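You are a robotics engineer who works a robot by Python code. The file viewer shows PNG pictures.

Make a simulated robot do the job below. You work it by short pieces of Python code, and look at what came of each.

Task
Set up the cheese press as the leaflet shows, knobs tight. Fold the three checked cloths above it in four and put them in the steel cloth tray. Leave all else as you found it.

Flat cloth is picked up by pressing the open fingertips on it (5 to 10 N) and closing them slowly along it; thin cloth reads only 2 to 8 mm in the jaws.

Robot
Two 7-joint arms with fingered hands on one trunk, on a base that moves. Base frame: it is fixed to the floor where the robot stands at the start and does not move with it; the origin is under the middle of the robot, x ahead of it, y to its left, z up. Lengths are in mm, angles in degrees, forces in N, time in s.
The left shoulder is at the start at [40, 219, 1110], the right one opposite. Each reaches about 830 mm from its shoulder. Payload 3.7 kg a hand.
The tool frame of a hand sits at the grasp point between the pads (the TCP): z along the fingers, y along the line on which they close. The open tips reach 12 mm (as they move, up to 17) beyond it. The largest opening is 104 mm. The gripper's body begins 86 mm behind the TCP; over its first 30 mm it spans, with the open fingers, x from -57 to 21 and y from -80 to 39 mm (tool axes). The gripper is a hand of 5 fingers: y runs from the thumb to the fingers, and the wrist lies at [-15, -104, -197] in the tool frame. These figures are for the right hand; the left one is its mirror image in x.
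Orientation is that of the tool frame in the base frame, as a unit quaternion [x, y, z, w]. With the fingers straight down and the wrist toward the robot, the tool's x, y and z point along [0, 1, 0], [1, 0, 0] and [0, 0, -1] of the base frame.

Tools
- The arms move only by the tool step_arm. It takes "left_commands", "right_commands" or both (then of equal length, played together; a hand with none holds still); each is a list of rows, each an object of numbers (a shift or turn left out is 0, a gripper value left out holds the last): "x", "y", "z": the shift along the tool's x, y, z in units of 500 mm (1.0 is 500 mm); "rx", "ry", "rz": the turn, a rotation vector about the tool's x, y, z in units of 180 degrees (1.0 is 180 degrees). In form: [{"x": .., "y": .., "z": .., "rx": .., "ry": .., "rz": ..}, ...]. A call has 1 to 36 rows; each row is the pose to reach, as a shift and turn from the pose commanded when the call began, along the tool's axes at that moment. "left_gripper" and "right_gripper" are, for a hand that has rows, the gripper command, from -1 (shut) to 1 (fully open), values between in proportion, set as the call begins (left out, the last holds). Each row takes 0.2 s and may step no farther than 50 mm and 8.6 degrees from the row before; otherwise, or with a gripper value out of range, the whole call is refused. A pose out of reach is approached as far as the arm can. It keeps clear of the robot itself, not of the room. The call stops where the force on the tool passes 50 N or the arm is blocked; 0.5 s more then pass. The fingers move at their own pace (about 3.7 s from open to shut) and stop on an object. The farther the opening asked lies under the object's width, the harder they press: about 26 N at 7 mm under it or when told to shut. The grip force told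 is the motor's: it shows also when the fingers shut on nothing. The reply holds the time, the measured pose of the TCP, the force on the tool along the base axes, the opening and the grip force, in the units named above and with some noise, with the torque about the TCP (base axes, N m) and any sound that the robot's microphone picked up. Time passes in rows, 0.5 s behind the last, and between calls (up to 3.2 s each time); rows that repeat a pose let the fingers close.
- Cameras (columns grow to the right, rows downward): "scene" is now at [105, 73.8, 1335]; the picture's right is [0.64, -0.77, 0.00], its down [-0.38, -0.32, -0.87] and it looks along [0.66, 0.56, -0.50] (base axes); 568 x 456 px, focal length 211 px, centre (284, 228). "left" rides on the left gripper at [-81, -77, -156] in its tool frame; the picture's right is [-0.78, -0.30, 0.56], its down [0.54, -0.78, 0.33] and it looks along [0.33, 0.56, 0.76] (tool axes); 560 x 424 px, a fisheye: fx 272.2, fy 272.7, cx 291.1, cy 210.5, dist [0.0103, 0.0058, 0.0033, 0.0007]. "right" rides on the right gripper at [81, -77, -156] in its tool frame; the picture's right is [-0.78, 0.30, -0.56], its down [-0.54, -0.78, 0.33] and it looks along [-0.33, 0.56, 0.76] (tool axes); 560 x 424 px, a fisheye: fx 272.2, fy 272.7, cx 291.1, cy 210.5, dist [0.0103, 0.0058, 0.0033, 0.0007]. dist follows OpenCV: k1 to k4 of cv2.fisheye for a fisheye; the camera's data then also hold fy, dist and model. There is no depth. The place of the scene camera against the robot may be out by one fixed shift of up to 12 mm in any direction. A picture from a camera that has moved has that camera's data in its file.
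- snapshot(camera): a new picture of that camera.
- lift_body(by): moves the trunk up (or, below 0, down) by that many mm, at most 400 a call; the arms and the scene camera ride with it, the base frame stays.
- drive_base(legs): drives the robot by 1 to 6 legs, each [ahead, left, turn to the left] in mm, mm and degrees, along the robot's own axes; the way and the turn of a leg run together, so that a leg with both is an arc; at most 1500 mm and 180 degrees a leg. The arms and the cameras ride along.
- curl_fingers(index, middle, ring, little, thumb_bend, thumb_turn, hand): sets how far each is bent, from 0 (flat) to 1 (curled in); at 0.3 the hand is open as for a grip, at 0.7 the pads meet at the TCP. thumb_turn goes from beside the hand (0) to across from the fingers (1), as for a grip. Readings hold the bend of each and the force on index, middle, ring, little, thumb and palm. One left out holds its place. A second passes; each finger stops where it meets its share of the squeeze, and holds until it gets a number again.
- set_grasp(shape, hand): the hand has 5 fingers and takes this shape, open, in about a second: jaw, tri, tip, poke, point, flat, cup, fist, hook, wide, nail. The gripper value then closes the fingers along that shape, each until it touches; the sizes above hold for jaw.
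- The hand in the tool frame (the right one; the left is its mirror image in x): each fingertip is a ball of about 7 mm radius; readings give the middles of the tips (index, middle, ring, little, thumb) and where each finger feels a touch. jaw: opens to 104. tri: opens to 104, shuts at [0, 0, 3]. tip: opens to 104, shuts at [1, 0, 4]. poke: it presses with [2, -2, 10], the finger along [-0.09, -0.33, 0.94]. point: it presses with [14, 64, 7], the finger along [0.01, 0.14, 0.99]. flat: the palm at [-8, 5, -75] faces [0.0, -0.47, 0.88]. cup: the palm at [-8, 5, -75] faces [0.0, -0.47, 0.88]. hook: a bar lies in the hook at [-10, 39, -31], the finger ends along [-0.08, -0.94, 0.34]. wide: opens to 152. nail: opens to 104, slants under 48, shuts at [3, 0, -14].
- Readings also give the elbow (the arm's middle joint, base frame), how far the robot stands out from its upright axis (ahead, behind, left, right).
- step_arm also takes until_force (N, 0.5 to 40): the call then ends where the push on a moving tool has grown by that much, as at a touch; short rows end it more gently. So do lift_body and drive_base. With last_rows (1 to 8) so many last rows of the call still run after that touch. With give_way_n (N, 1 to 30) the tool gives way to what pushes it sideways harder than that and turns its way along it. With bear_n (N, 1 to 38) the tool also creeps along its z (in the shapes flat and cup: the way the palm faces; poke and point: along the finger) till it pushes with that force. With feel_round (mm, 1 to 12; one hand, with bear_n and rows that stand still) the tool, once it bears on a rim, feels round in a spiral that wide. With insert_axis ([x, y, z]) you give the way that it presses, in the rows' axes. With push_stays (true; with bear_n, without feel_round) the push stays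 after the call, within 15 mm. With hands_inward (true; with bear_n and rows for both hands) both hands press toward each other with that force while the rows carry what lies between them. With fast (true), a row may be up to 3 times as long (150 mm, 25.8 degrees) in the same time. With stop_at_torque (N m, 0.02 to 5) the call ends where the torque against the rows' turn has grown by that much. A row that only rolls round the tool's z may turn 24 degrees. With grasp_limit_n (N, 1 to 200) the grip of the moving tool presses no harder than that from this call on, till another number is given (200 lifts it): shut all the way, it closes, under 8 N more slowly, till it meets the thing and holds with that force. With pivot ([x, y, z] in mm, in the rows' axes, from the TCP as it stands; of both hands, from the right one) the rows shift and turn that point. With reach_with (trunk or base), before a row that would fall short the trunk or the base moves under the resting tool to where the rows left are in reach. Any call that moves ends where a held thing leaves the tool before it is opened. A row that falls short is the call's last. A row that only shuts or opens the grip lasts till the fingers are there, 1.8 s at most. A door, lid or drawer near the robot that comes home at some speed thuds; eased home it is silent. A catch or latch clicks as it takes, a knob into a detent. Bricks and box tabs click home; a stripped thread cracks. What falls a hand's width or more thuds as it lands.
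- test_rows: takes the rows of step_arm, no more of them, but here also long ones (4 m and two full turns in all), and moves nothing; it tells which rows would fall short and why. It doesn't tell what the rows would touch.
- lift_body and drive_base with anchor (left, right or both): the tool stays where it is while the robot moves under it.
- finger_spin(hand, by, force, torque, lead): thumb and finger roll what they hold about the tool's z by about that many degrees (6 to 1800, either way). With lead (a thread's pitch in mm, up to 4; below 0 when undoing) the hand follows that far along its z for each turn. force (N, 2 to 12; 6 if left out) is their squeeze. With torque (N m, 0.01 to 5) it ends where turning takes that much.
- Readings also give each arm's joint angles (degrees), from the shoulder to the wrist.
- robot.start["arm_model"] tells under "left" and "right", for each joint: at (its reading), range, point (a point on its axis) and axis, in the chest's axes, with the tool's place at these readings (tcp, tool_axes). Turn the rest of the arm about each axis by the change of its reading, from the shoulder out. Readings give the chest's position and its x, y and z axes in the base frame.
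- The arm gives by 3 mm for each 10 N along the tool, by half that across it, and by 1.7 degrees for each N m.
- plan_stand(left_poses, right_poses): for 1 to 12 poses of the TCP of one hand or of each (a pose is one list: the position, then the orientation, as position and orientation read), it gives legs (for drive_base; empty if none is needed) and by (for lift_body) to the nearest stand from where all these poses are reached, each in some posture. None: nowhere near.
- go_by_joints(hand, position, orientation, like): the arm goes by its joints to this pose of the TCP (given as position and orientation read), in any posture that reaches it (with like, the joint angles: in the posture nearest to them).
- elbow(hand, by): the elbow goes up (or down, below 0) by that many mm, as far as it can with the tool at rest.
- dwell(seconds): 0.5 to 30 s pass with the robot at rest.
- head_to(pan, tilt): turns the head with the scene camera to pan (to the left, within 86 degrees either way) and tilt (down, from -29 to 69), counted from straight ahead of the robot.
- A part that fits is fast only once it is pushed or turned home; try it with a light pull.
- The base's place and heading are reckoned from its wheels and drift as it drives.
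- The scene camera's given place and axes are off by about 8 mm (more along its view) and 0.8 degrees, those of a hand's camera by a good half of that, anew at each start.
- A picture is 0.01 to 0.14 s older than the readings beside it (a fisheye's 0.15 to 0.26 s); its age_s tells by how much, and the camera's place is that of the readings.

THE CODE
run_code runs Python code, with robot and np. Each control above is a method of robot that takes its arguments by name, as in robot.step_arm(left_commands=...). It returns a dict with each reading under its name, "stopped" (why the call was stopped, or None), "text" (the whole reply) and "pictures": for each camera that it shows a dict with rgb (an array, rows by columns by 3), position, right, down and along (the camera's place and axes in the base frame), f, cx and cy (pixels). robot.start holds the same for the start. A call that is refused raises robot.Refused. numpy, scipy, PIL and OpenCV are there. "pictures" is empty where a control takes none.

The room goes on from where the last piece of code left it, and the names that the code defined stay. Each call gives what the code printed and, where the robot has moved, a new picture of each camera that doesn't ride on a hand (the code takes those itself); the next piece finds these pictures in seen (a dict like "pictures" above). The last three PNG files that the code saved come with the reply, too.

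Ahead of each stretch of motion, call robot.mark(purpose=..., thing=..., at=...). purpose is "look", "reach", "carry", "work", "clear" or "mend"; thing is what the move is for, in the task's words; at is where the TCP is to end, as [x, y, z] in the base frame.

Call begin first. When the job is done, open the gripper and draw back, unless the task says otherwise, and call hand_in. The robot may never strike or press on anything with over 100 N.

Request:
begin()

```text
The code runs in /workdir/runs/start0.
clock: 0.0
left_position: [320.5, 490.4, 977.6]
left_orientation: [0.709, 0.705, -0.003, 0.001]
left_contact_force: [0.0, 0.0, 0.0]
left_torque: [0.0, 0.0, 0.0]
left_grip_width: 103.7
left_gripper_force: 0.0
left_shape: jaw
left_bend: [0.3, 0.3, 0.3, 0.3, 0.3, 0.97]
left_finger forces: [0.1, 0.1, 0.1, 0.0, 0.0, 0.0]
left_fingertips: [[-5.6, 58.0, 2.3], [10.9, 59.5, 4.2], [27.6, 59.8, 0.1], [42.7, 56.9, -19.2], [0.3, -59.6, 1.7]]
left_joint angles: [58.6, 119.9, -58.4, 119.7, 102.5, -49.0, 4.2]
left_elbow: [-76.9, 502.7, 1193.9]
right_position: [423.7, 53.9, 981.1]
right_orientation: [0.707, 0.707, 0.003, 0.002]
right_contact_force: [0.0, 0.0, 0.0]
right_torque: [0.0, 0.0, 0.0]
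right_grip_width: 103.7
right_gripper_force: 0.1
right_shape: jaw
right_bend: [0.3, 0.3, 0.3, 0.3, 0.3, 0.97]
right_finger forces: [0.0, 0.1, 0.0, 0.1, 0.0, 0.0]
right_fingertips: [[5.4, 57.9, 2.7], [-11.6, 59.0, 3.7], [-28.7, 58.5, -0.5], [-42.5, 55.8, -19.7], [0.0, -58.8, 1.7]]
right_joint angles: [107.5, 10.1, -93.4, 110.0, -110.8, 90.3, -79.6]
right_elbow: [342.0, -254.9, 1204.1]
trunk travel left (down, up): [-347.0, 124.0]
robot x, y, heading: [2.6, 0.3, 0.1]
stands out: [500.0, 380.0, 570.0, 310.0]
chest position: [0.6, 2.7, 1109.5]
chest axes: [[1.0, 0.0, -0.0005], [0.0, 1.0, -0.0023], [0.0005, 0.0023, 1.0]]
head pan, tilt: [40.0, 29.8]
at 0 s; pictures: scene
```

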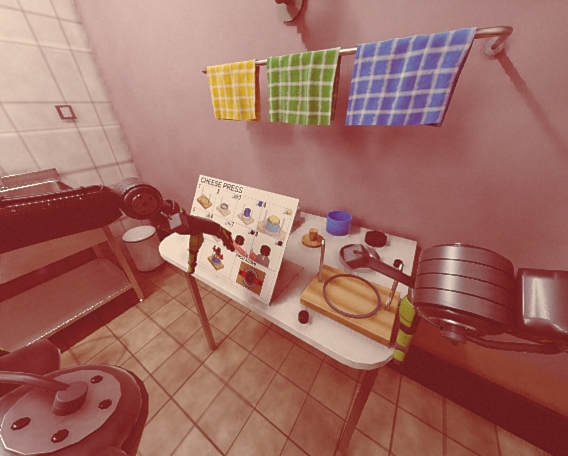

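```python
from PIL import Image
import cv2, json
print(robot.start.keys())
print({k:v for k,v in robot.start.items() if k not in('pictures','text')})
def save(p,name,s=2,crop=None):
    im=p['rgb'] if isinstance(p,dict) else p
    im=np.asarray(im).astype(np.uint8)
    if crop: im=im[crop[1]:crop[3],crop[0]:crop[2]]
    im=cv2.resize(im,None,fx=s,fy=s,interpolation=cv2.INTER_CUBIC)
    Image.fromarray(im).save(name)
S0=robot.start['pictures']['scene']
print({k:v for k,v in S0.items() if k!='rgb'})
save(S0,'s0.png',5,(170,160,440,380))
L=robot.snapshot(camera='left'); R=robot.snapshot(camera='right')
print(L.keys())
L0=L['pictures']['left'];R0=R['pictures']['right']
print({k:v for k,v in L0.items() if k!='rgb'})
save(L0,'l0.png');save(R0,'r0.png')
```

```text
dict_keys(['stopped', 'text', 'clock', 'left_position', 'left_orientation', 'left_contact_force', 'left_torque', 'left_grip_width', 'left_gripper_force', 'left_shape', 'left_bend', 'left_finger forces', 'left_fingertips', 'left_joint angles', 'left_elbow', 'right_position', 'right_orientation', 'right_contact_force', 'right_torque', 'right_grip_width', 'right_gripper_force', 'right_shape', 'right_bend', 'right_finger forces', 'right_fingertips', 'right_joint angles', 'right_elbow', 'trunk travel left (down, up)', 'robot x, y, heading', 'stands out', 'chest position', 'chest axes', 'head pan, tilt', 'pictures', 'arm_model'])
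{'stopped': None, 'clock': 0.0, 'left_position': [320.5, 490.4, 977.6], 'left_orientation': [0.709, 0.705, -0.003, 0.001], 'left_contact_force': [0.0, 0.0, 0.0], 'left_torque': [0.0, 0.0, 0.0], 'left_grip_width': 103.7, 'left_gripper_force': 0.0, 'left_shape': 'jaw', 'left_bend': [0.3, 0.3, 0.3, 0.3, 0.3, 0.97], 'left_finger forces': [0.1, 0.1, 0.1, 0.0, 0.0, 0.0], 'left_fingertips': [[-5.6, 58.0, 2.3], [10.9, 59.5, 4.2], [27.6, 59.8, 0.1], [42.7, 56.9, -19.2], [0.3, -59.6, 1.7]], 'left_joint angles': [58.6, 119.9, -58.4, 119.7, 102.5, -49.0, 4.2], 'left_elbow': [-76.9, 502.7, 1193.9], 'right_position': [423.7, 53.9, 981.1], 'right_orientation': [0.707, 0.707, 0.003, 0.002], 'right_contact_force': [0.0, 0.0, 0.0], 'right_torque': [0.0, 0.0, 0.0], 'right_grip_width': 103.7, 'right_gripper_force': 0.1, 'right_shape': 'jaw', 'right_bend': [0.3, 0.3, 0.3, 0.3, 0.3, 0.97], 'right_finger forces': [0.0, 0.1, 0.0, 0.1, 0.0, 0.0], 'right_fingertips': [[5.4, 57.9, 2.7], [-11.6, 59.0, 3.7], [-28.7, 58.5, -0.5], [-42.5, 55.8, -19.7], [0.0, -58.8, 1.7]], 'right_joint angles': [107.5, 10.1, -93.4, 110.0, -110.8, 90.3, -79.6], 'right_elbow': [342.0, -254.9, 1204.1], 'trunk travel left (down, up)': [-347.0, 124.0], 'robot x, y, heading': [2.6, 0.3, 0.1], 'stands out': [500.0, 380.0, 570.0, 310.0], 'chest position': [0.6, 2.7, 1109.5], 'chest axes': [[1.0, 0.0, -0.0005], [0.0, 1.0, -0.0023], [0.0005, 0.0023, 1.0]], 'head pan, tilt': [40.0, 29.8], 'arm_model': {'left': {'at': [58.61, 119.87, -58.4, 119.66, 102.52, -49.02, 4.18], 'range': [[-66.0, 170.0], [-23.0, 147.0], [-147.0, 147.0], [2.0, 144.0], [-164.0, 164.0], [-115.0, 115.0], [-172.0, 172.0]], 'point': [[39.5, 148.1, 0.9], [39.5, 216.6, 1.1], [-1.0, 299.1, 25.9], [-77.4, 500.0, 85.2], [17.5, 513.6, 83.5], [215.7, 501.6, 68.8], [248.6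, 501.4, 24.8]], 'axis': [[0.0, -1.0, -0.0023], [0.5204, -0.0019, 0.8539], [0.4253, -0.8666, -0.2611], [-0.0552, 0.2631, -0.9632], [-0.9955, 0.0603, 0.0736], [-0.0636, -0.997, -0.0437], [-0.5995, 0.0032, 0.8004]], 'slides': [False, False, False, False, False, False, False], 'tcp': [319.4, 486.0, -128.7], 'tool_axes': [[0.0053, 1.0, 0.0], [1.0, -0.0053, -0.0029], [-0.0029, 0.0, -1.0]]}, 'right': {'at': [107.45, 10.1, -93.41, 109.98, -110.81, 90.25, -79.58], 'range': [[-66.0, 170.0], [-23.0, 147.0], [-147.0, 147.0], [2.0, 144.0], [-164.0, 164.0], [-115.0, 115.0], [-172.0, 172.0]], 'point': [[39.5, -153.1, 0.3], [39.5, -221.7, 0.1], [128.8, -238.4, 28.2], [341.0, -257.8, 93.7], [346.1, -162.2, 89.7], [316.8, 33.6, 69.2], [350.3, 33.8, 25.5]], 'axis': [[0.0, -1.0, -0.0023], [0.3004, 0.0022, -0.9538], [0.9391, -0.176, 0.2953], [-0.2899, 0.0563, 0.9554], [-0.1472, 0.9838, -0.1027], [-0.781, -0.1793, -0.5983], [0.6076, 0.0035, -0.7942]], 'slides': [False, False, False, False, False, False, False], 'tcp': [422.7, 49.5, -127.2], 'tool_axes': [[-0.0008, 1.0, 0.0038], [1.0, 0.0008, 0.0073], [0.0073, 0.0039, -1.0]]}}}
{'position': array([ 105. ,   73.8, 1335. ]), 'right': array([ 0.6432, -0.7657,  0.0014]), 'down': array([-0.381 , -0.3216, -0.8668]), 'along': array([ 0.6642,  0.557 , -0.4986]), 'f': 210.6, 'cx': 284.0, 'cy': 228.0, 'age_s': 0.045}
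dict_keys(['stopped', 'text', 'taken', 'pictures'])
{'position': array([ 242.8,  410. , 1135. ]), 'right': array([-0.3013, -0.7771, -0.5525]), 'down': array([-0.7757,  0.5368, -0.3319]), 'along': array([ 0.5545,  0.3286, -0.7646]), 'f': 272.2, 'cx': 291.1, 'cy': 210.5, 'fy': 272.7, 'dist': array([0.0103, 0.0058, 0.0033, 0.0007]), 'model': 'fisheye', 'age_s': 0.234}
at 0 s; pictures: s0.png, l0.png, r0.png
```

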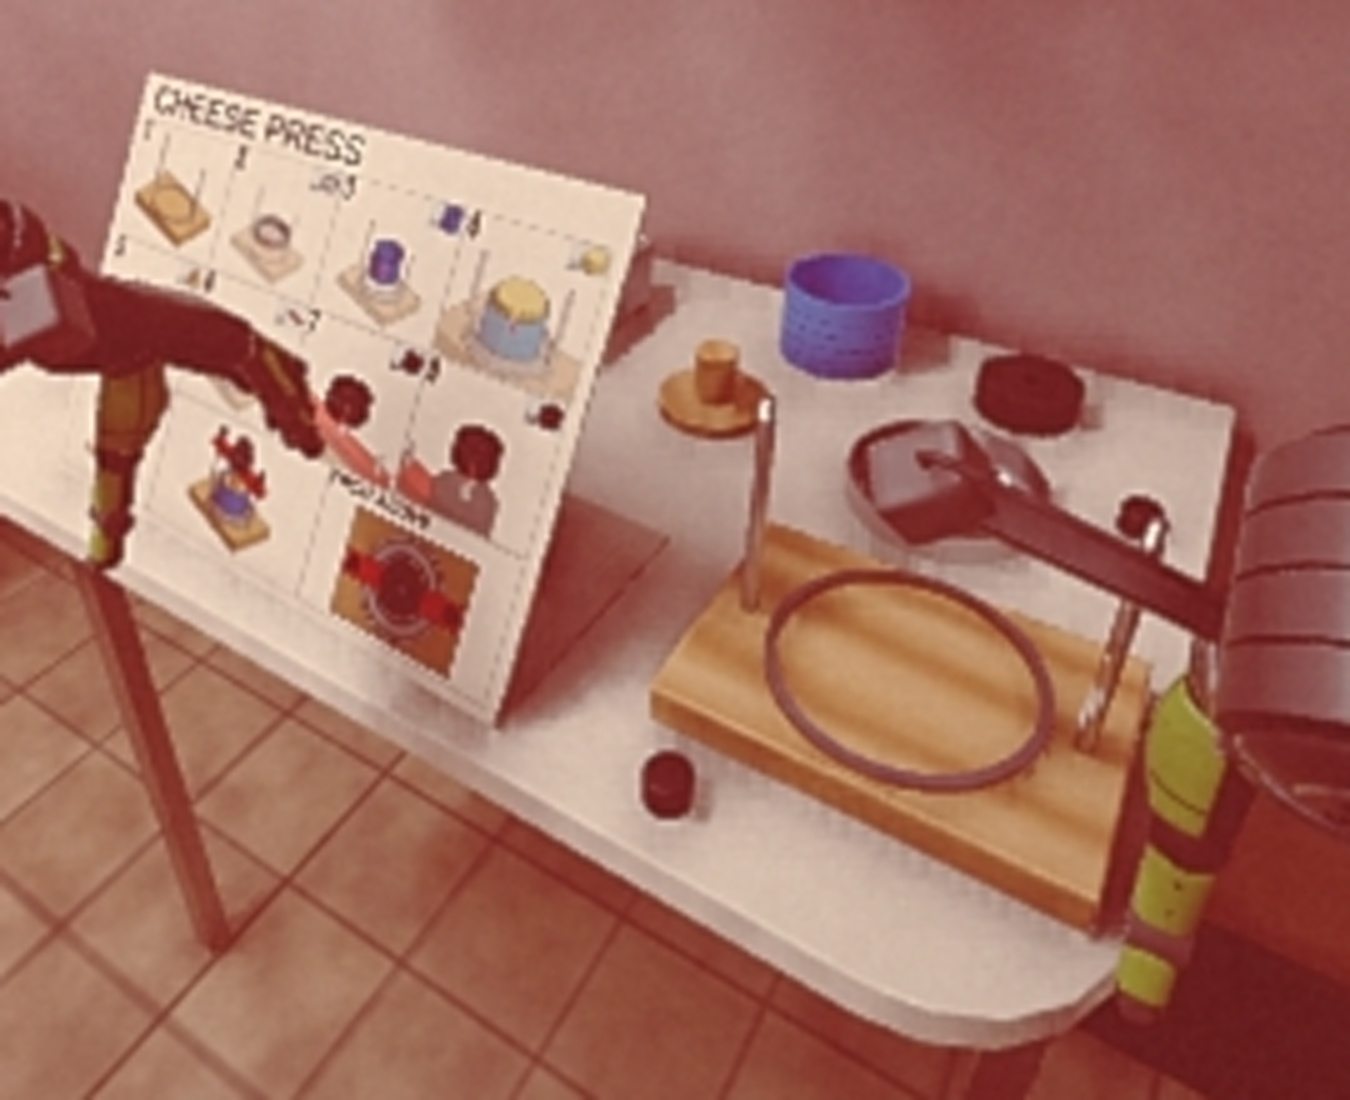

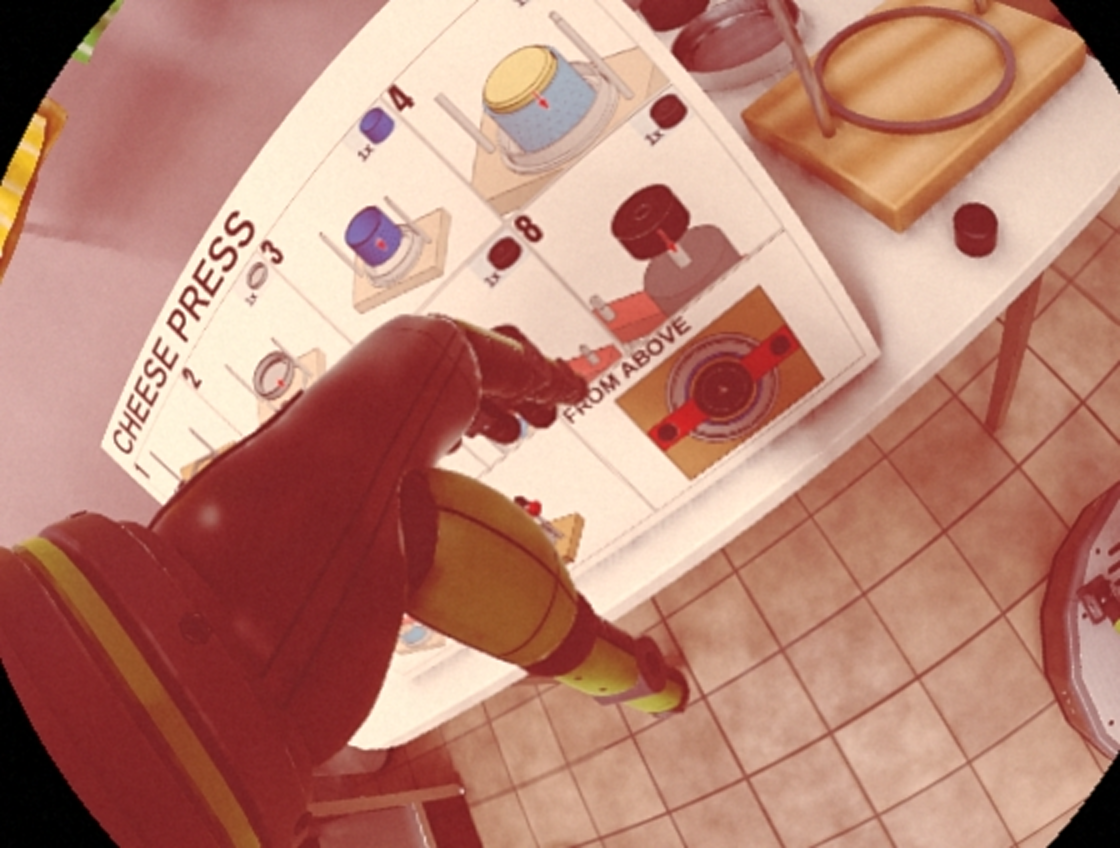

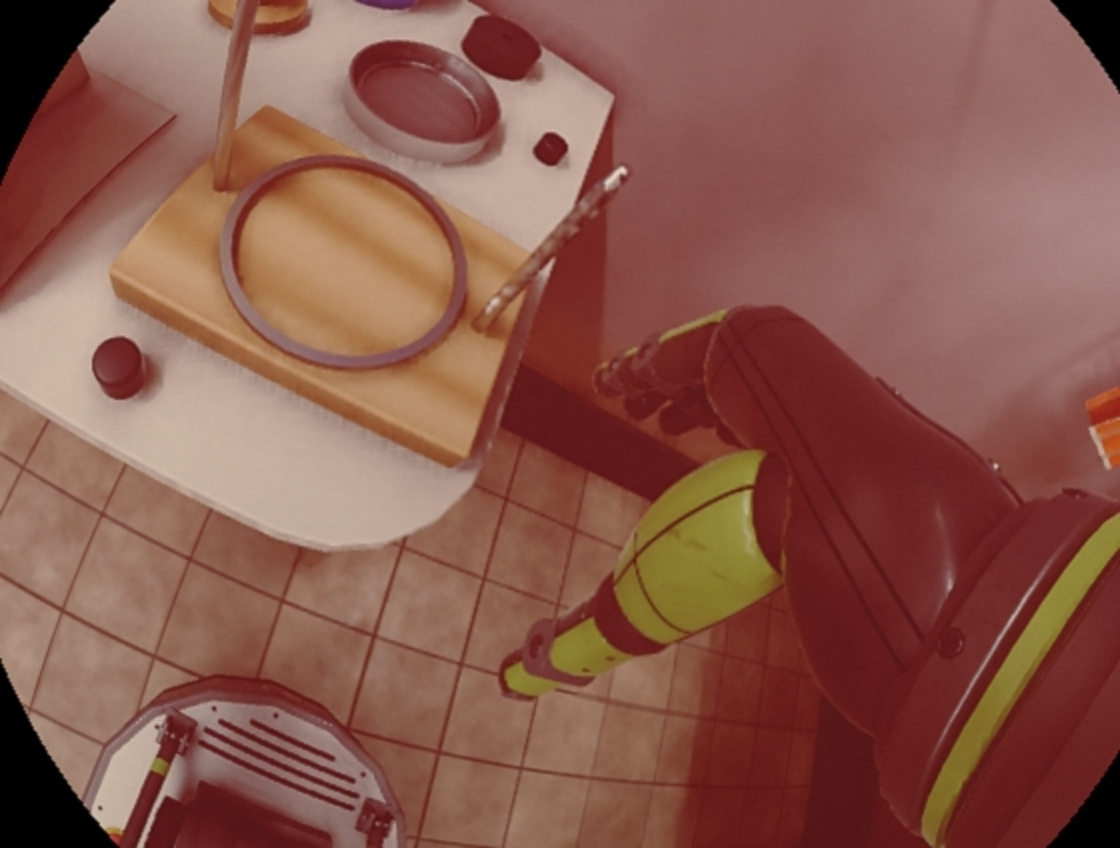

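```python
from scipy.spatial.transform import Rotation as Rot
def ray(p,u,v):
    x=(u-p['cx'])/p['f']; y=(v-p['cy'])/p.get('fy',p['f'])
    if p.get('model')=='fisheye':
        td=np.hypot(x,y); k=p['dist']; t=td
        for _ in range(20):
            t=td/(1+k[0]*t**2+k[1]*t**4+k[2]*t**6+k[3]*t**8)
        s=np.sin(t)/max(td,1e-9)
        d=np.array([x*s,y*s,np.cos(t)])
    else:
        d=np.array([x,y,1.]); d/=np.linalg.norm(d)
    return np.array(p['position'],float), d[0]*np.array(p['right'])+d[1]*np.array(p['down'])+d[2]*np.array(p['along'])
def proj(p,P):
    P=np.asarray(P,float); q=P-np.array(p['position'])
    X=q@np.array(p['right']);Y=q@np.array(p['down']);Z=q@np.array(p['along'])
    if p.get('model')=='fisheye':
        r=np.hypot(X,Y); t=np.arctan2(r,Z); k=p['dist']
        td=t*(1+k[0]*t**2+k[1]*t**4+k[2]*t**6+k[3]*t**8)
        s=td/np.maximum(r,1e-9)
        return np.stack([p['cx']+p['f']*X*s,p['cy']+p['fy']*Y*s],-1)
    Z=np.where(Z>1,Z,np.nan)
    return np.stack([p['cx']+p['f']*X/Z,p['cy']+p['f']*Y/Z],-1)
def onz(p,u,v,z):
    o,d=ray(p,u,v); return o+d*(z-o[2])/d[2]
def onx(p,u,v,x):
    o,d=ray(p,u,v); return o+d*(x-o[0])/d[0]
def tri(*obs):
    A=np.zeros((3,3));b=np.zeros(3);rs=[]
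    for p,u,v in obs:
        o,d=ray(p,u,v); d=d/np.linalg.norm(d); M=np.eye(3)-np.outer(d,d); A+=M;b+=M@o; rs.append((o,M))
    X=np.linalg.solve(A,b)
    return X.round(1),[round(float(np.linalg.norm(M@(X-o))),1) for o,M in rs]
def plane_view(p,O,ex,ey,w,h,res=1.0):
    # picture of the plane O+ex*a+ey*b, a in 0..w, b in 0..h
    a,b=np.meshgrid(np.arange(0,w,res),np.arange(0,h,res))
    P=np.array(O,float)+a[...,None]*np.array(ex,float)+b[...,None]*np.array(ey,float)
    uv=np.nan_to_num(proj(p,P),nan=-10).astype(np.float32)
    return cv2.remap(np.asarray(p['rgb']).astype(np.uint8),uv[...,0],uv[...,1],cv2.INTER_CUBIC)
def top_view(p,z,x0,x1,y0,y1,res=0.5,grid=50,name=None):
    # up = +x, left = +y
    im=plane_view(p,[x1,y1,z],[0,-1,0],[-1,0,0],y1-y0,x1-x0,res).copy()
    if grid:
        for x in range(int(np.ceil(x0/grid))*grid,int(x1)+1,grid):
            r=int((x1-x)/res); ov=im.copy(); cv2.line(ov,(0,r),(im.shape[1],r),(0,255,255),1); im=cv2.addWeighted(ov,.35,im,.65,0); cv2.putText(im,str(x),(2,r-2),0,0.4,(255,255,0),1)
        for y in range(int(np.ceil(y0/grid))*grid,int(y1)+1,grid):
            c=int((y1-y)/res); ov=im.copy(); cv2.line(ov,(c,0),(c,im.shape[0]),(0,255,255),1); im=cv2.addWeighted(ov,.35,im,.65,0); cv2.putText(im,str(y),(c+2,12),0,0.4,(255,255,0),1)
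    if name: Image.fromarray(im).save(name)
    return im
def wb(im):
    im=np.asarray(im).astype(float)
    lo=np.percentile(im.reshape(-1,3),0.5,axis=0); hi=np.percentile(im.reshape(-1,3),99.5,axis=0)
    return np.clip((im-lo)/(hi-lo)*255,0,255).astype(np.uint8)
def zoom(p,name,crop,s=4,tick=10):
    im=np.asarray(p['rgb']).astype(np.uint8)
    x0,y0,x1,y1=crop
    M=np.array([[s,0,-x0*s],[0,s,-y0*s]],float)  # pixel centre u -> (u-x0)*s
    o=cv2.warpAffine(im,M,(int((x1-x0)*s),int((y1-y0)*s)),flags=cv2.INTER_CUBIC)
    for u in range(int(np.ceil(x0/tick))*tick,x1,tick):
        c=int((u-x0)*s); cv2.line(o,(c,0),(c,6),(0,255,255),1)
        if u%(2*tick)==0: cv2.putText(o,str(u),(c-10,18),0,0.4,(0,255,255),1)
    for v in range(int(np.ceil(y0/tick))*tick,y1,tick):
        r=int((v-y0)*s); cv2.line(o,(0,r),(6,r),(0,255,255),1)
        if v%(2*tick)==0: cv2.putText(o,str(v),(8,r+4),0,0.4,(0,255,255),1)
    if name: Image.fromarray(o).save(name)
    return o
save(S0,'s0.png',2.5)
# base corner front-left top, front-right top, knob, rod foot
print(tri((S0,300.2,298),(R0,55.5,136),(L0,449,104)))
print(tri((S0,303.5,315),(R0,59,179),(L0,488,109)))
print(tri((S0,320,281.5),(R0,111,94),(L0,414,67)))
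print(tri((S0,387,309),(R0,240,163)))
print(tri((S0,401.5,264),(R0,311,86)))
print(tri((S0,416.5,241.5),(R0,306,48)))
```

```text
(array([437.2, 292.5, 881.3]), [7.2, 6.9, 11.3])
(array([405.7, 258.9, 873.8]), [5.4, 7.8, 10.9])
(array([518.9, 282.8, 883.1]), [9.8, 4.2, 12.1])
(array([538.8, 106.9, 897.8]), [3.6, 3.6])
(array([ 570.1,  108. , 1014.4]), [6.3, 6.3])
(array([1149.6,  125. ,  777.8]), [4.9, 4.9])
at 0 s; pictures: s0.png
```

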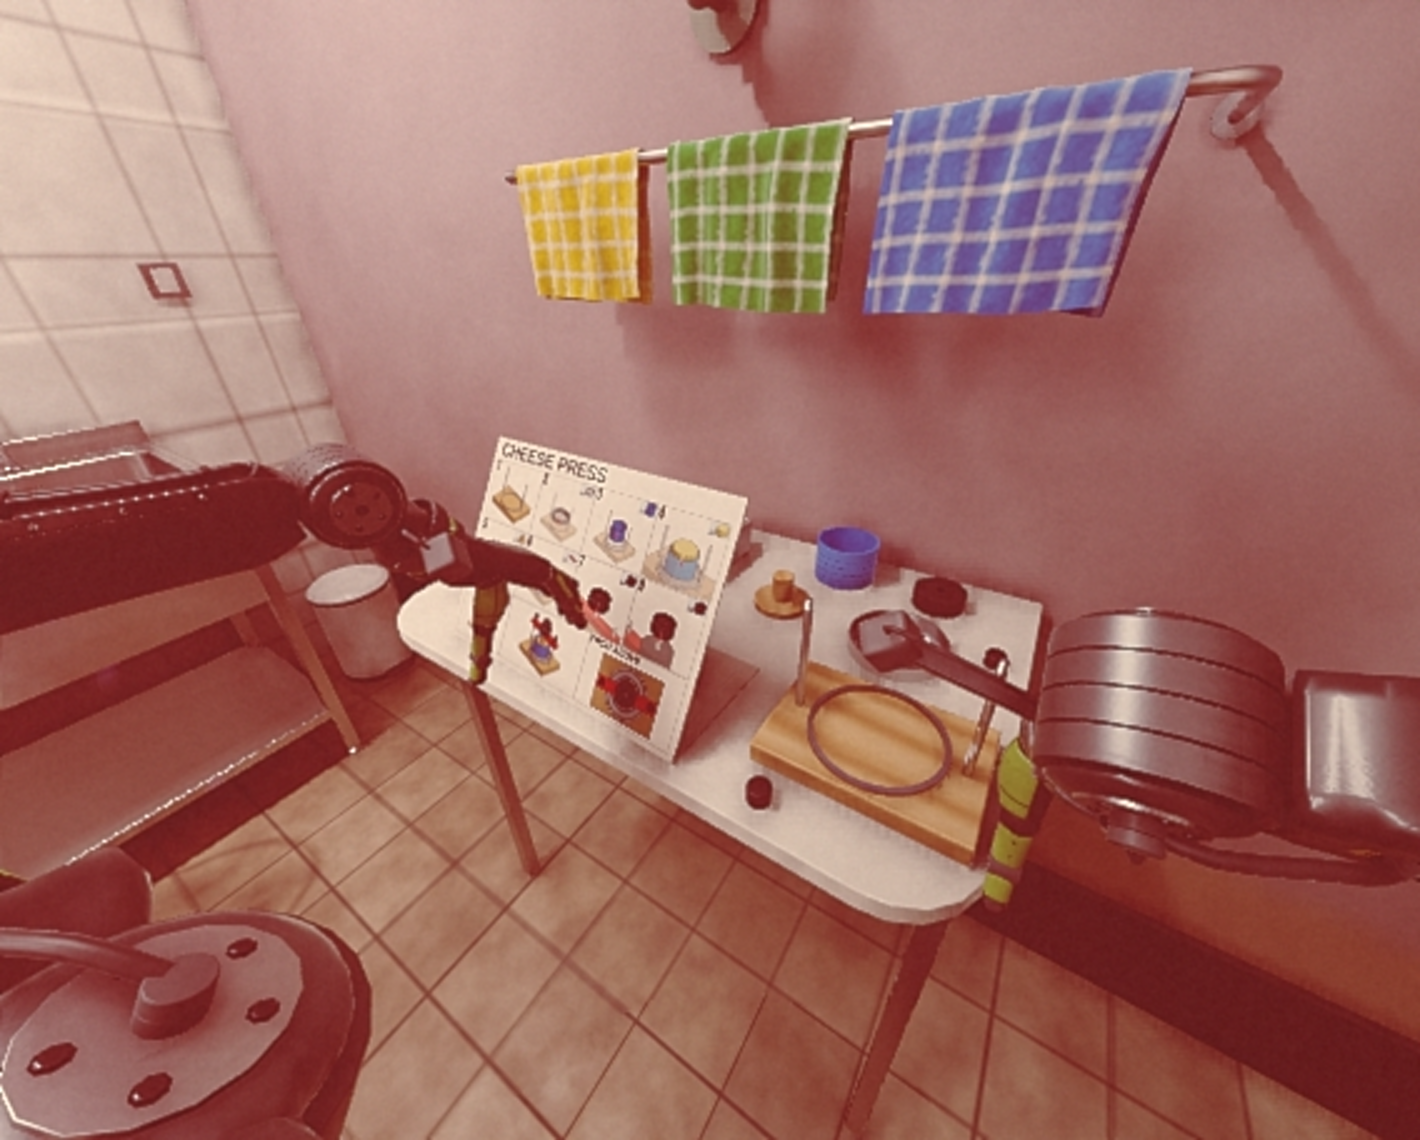

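```python
robot.mark(purpose="look",thing="steel cloth tray",at=[320,490,978])
r=robot.head_to(pan=82,tilt=22)
print(r['text'][-300:])
S1=r['pictures'].get('scene') or robot.snapshot(camera='scene')['pictures']['scene']
save(S1,'s1.png',2.5)
r=robot.head_to(pan=-25,tilt=25)
S2=r['pictures'].get('scene') or robot.snapshot(camera='scene')['pictures']['scene']
save(S2,'s2.png',2.5)
```

```text
ght_elbow: [342.0, -254.9, 1204.1]
trunk travel left (down, up): [-347.0, 124.0]
robot x, y, heading: [2.6, 0.3, 0.1]
stands out: [500.0, 380.0, 570.0, 310.0]
chest position: [0.5, 2.7, 1109.5]
chest axes: [[1.0, 0.0, -0.0005], [0.0, 1.0, -0.0023], [0.0005, 0.0023, 1.0]]
head pan, tilt: [82.0, 22.0]
at 4 s; pictures: scene, s1.png, s2.png
```

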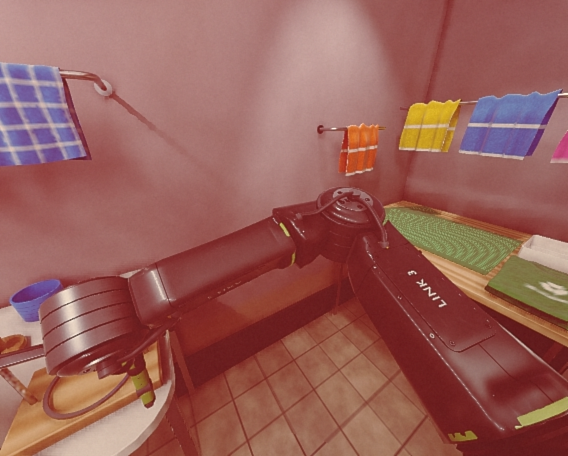

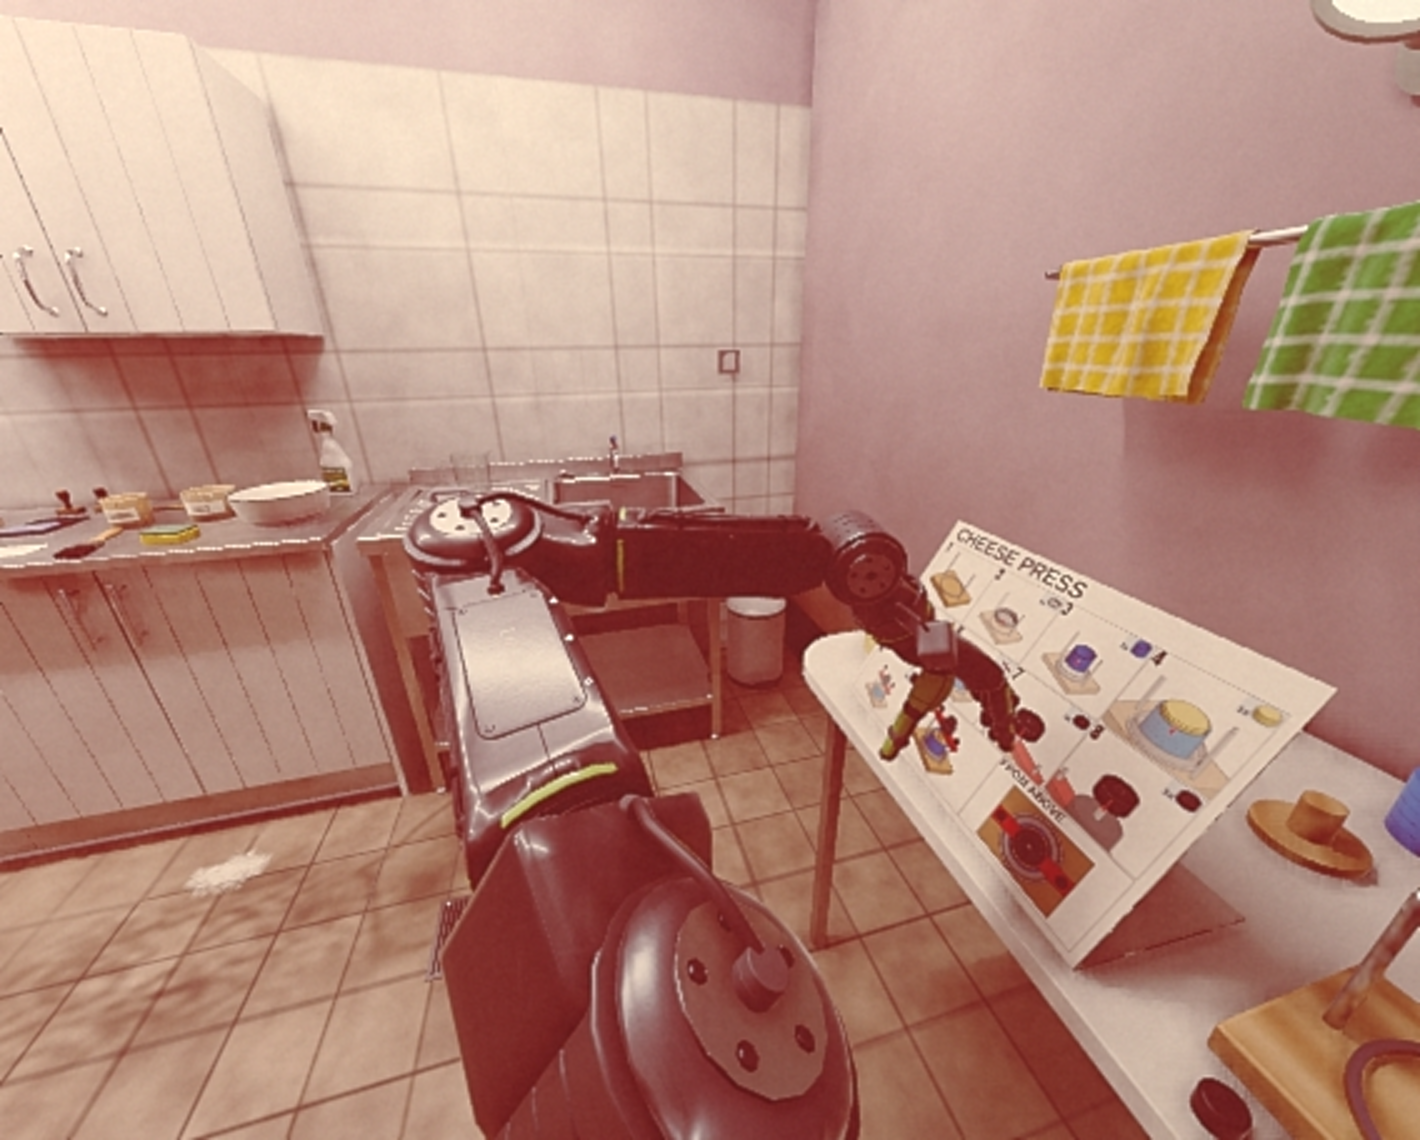

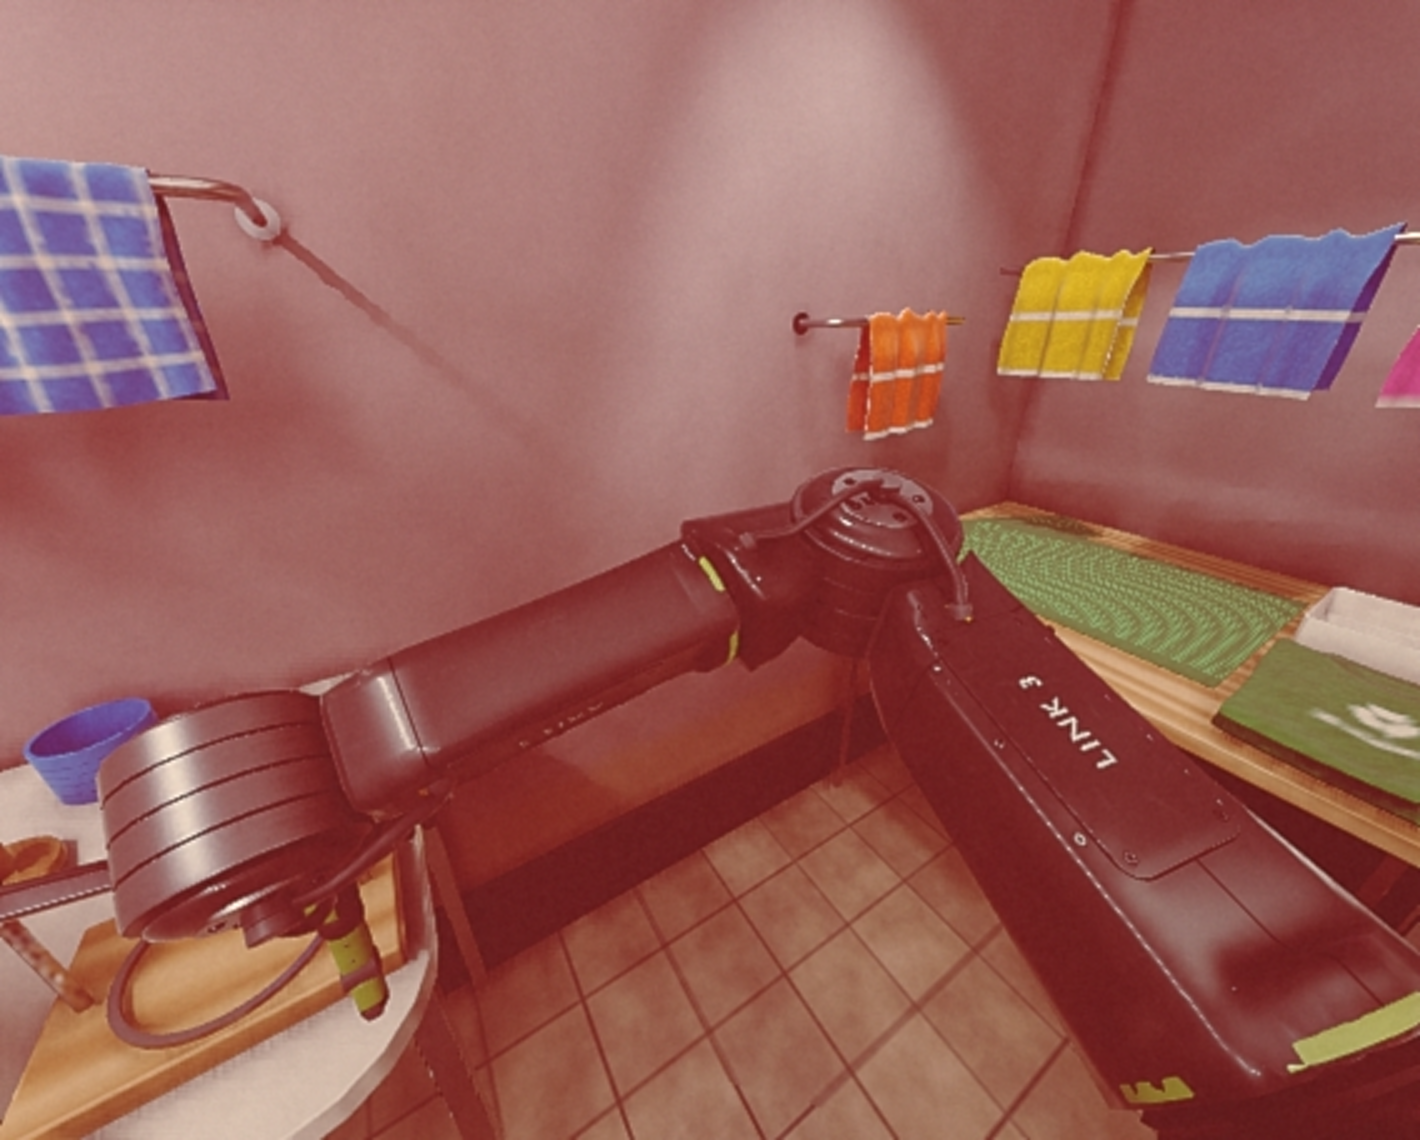

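```python
robot.mark(purpose="look",thing="steel cloth tray",at=[424,54,981])
r=robot.head_to(pan=-85,tilt=25)
S3=robot.snapshot(camera='scene')['pictures']['scene']
save(S3,'s3.png',2.5)
for S in (S0,S1,S2,S3): print(S['position'],S['along'])
```

```text
[ 105.    73.8 1335. ] [ 0.6642  0.557  -0.4986]
[  36.4  115.7 1350.3] [ 0.1282  0.9177 -0.3761]
[ 122.7  -44.6 1344.7] [ 0.8212 -0.3846 -0.4216]
[  30.6 -109.1 1344.9] [ 0.0799 -0.9039 -0.4201]
at 5 s; pictures: scene, s3.png
```

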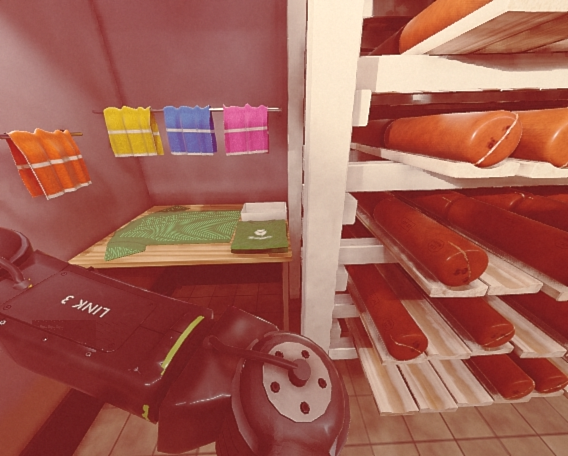

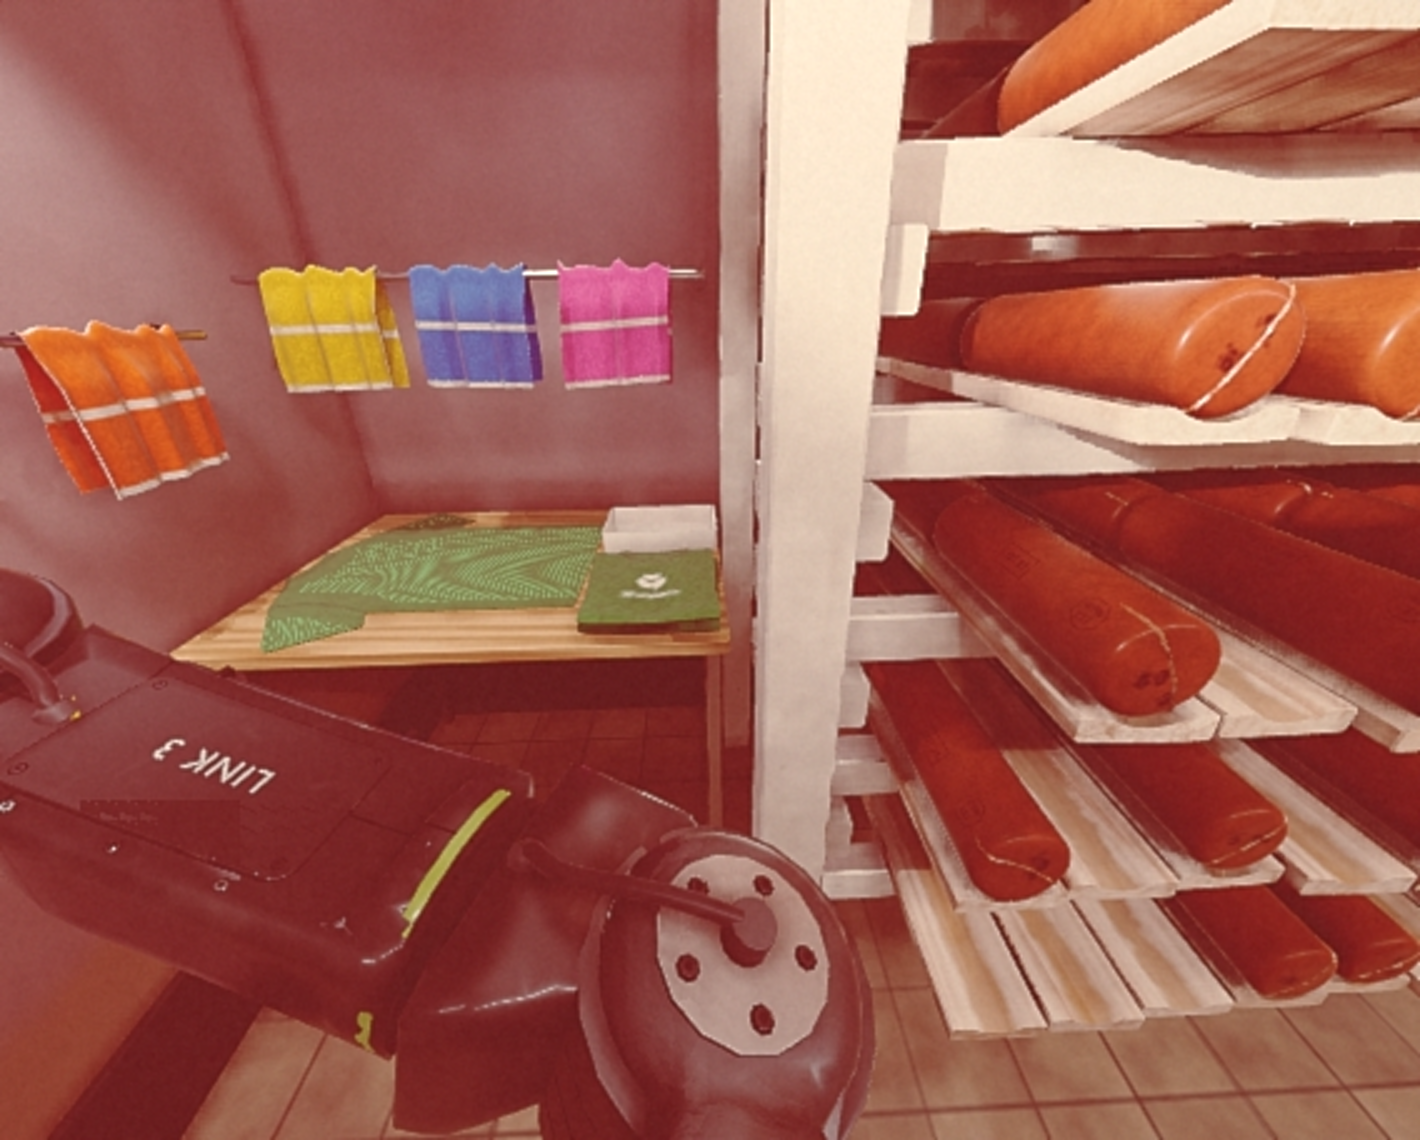

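```python
zoom(S3,'a.png',(60,180,310,280),6)
a=top_view(S0,860,250,1050,0,1100,res=1,grid=100,name='b.png')
a=top_view(R0,860,250,1050,0,1100,res=1,grid=100,name='c.png')
```

```text
at 5 s; pictures: a.png, b.png, c.png
```

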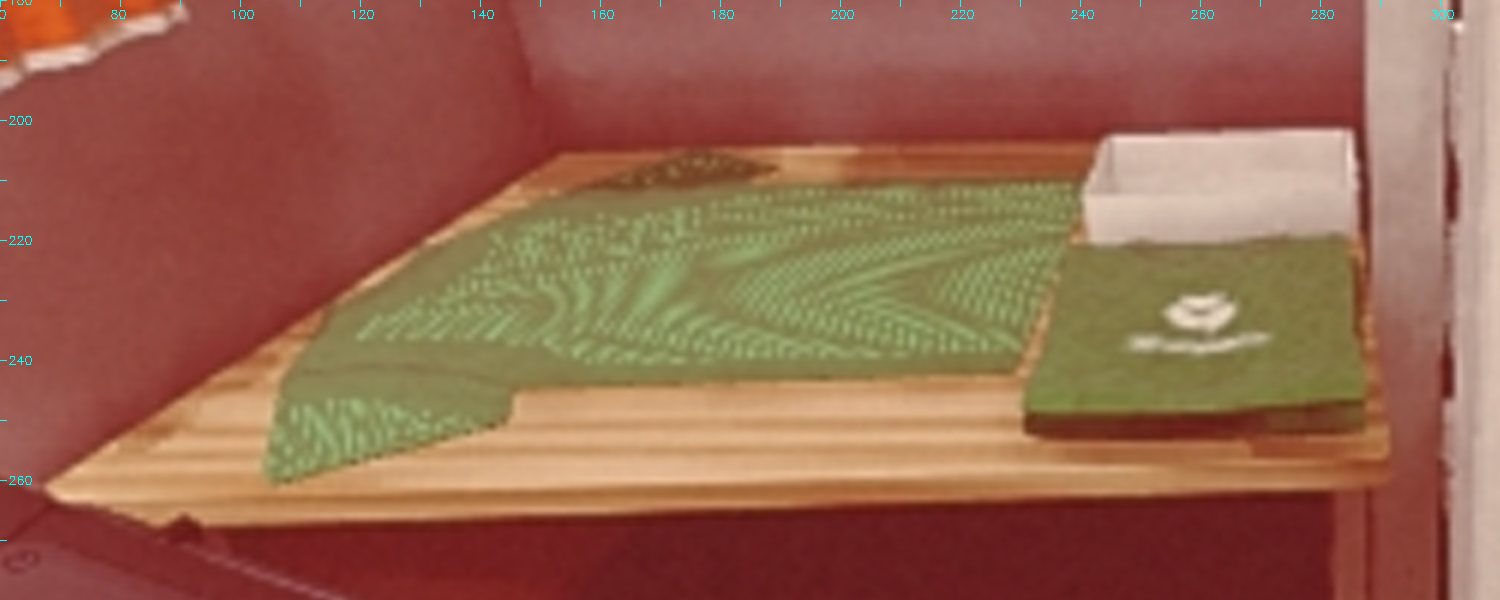

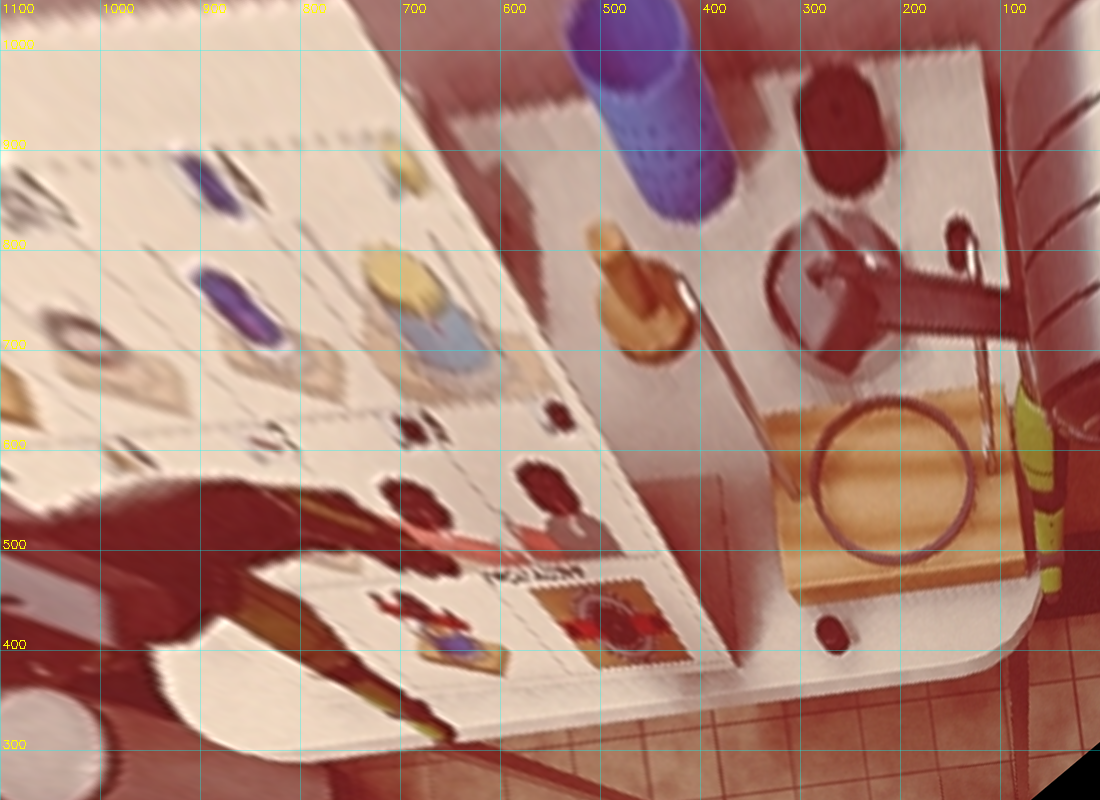

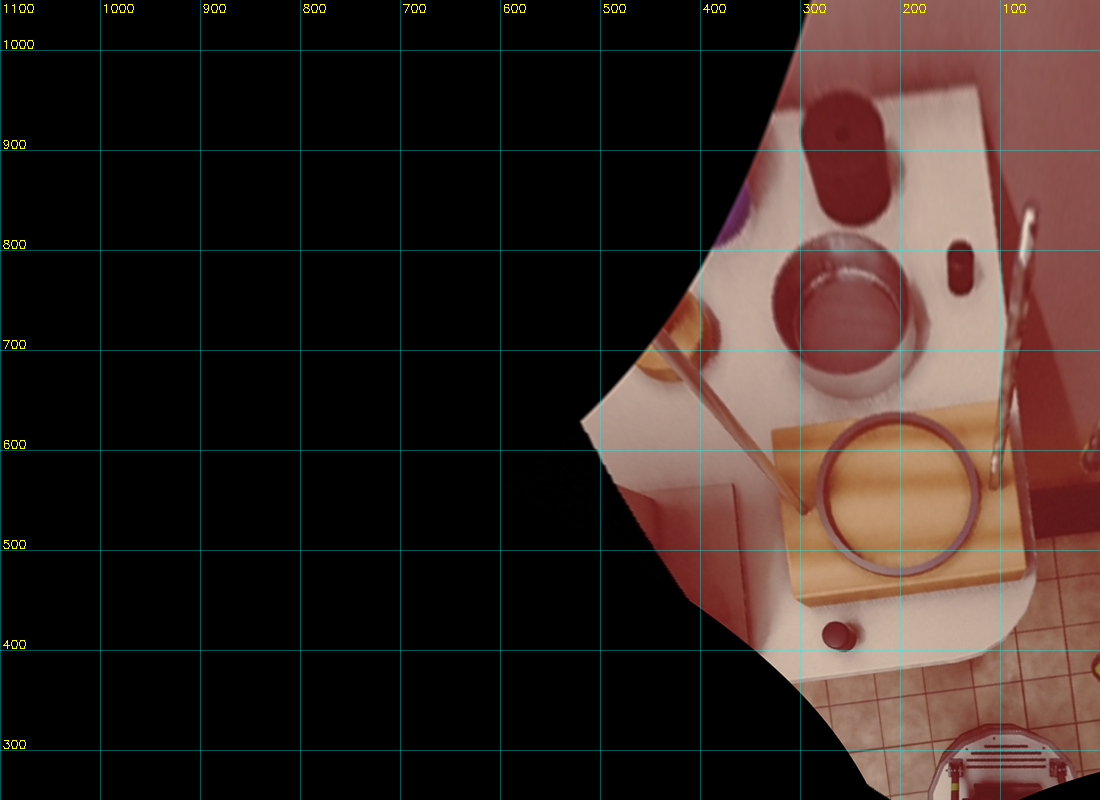

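```python
print('leaf BR',tri((S0,269.5,304),(S1,430,386),(L0,439,177)))
print('leaf TL',tri((S0,200,174.5),(S1,383.5,208.5),(L0,51,222)))
print('leaf TR',tri((S0,298.5,199),(S1,534,275.5)))
print('blue BR',tri((S0,440,124),(S2,86,156)))
print('blue TR',tri((S0,476,28),(S2,58.5,68)))
print('mount',tri((S0,494,47),(S2,103,87.5)))
print('yellow TR',tri((S0,255,60),(S1,500,92.5)))
print('yellow BR',tri((S0,255,120),(S1,478,161)))
print('yellow BL',tri((S0,215,119),(S1,417,155)))
print('yellow TL',tri((S0,207,66),(S1,424,105)))
zoom(S1,'a.png',(330,195,568,400),6)
zoom(S0,'b.png',(190,10,520,140),4.5)
print(robot.test_rows.__doc__)
```

```text
leaf BR (array([371.9, 353.9, 876.8]), [5.4, 6.0, 11.0])
leaf TL (array([ 545.7,  873. , 1096.4]), [12.1, 7.0, 11.1])
leaf TR (array([ 486.7,  349. , 1145.6]), [0.7, 0.7])
blue BR (array([ 750. ,  145.2, 1296.6]), [4.7, 4.7])
blue TR (array([ 751.1,  138.3, 1458.3]), [7.2, 7.2])
mount (array([ 905.9,  106.9, 1449.9]), [6.6, 6.6])
yellow TR (array([ 666.3,  659.5, 1463. ]), [5.1, 5.1])
yellow BR (array([ 581.6,  584.7, 1304.9]), [3.4, 3.4])
yellow BL (array([ 606.7,  824.8, 1302.9]), [6.8, 6.8])
yellow TL (array([ 685.5,  945. , 1475.6]), [5.8, 5.8])
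None
at 5 s; pictures: a.png, b.png
```

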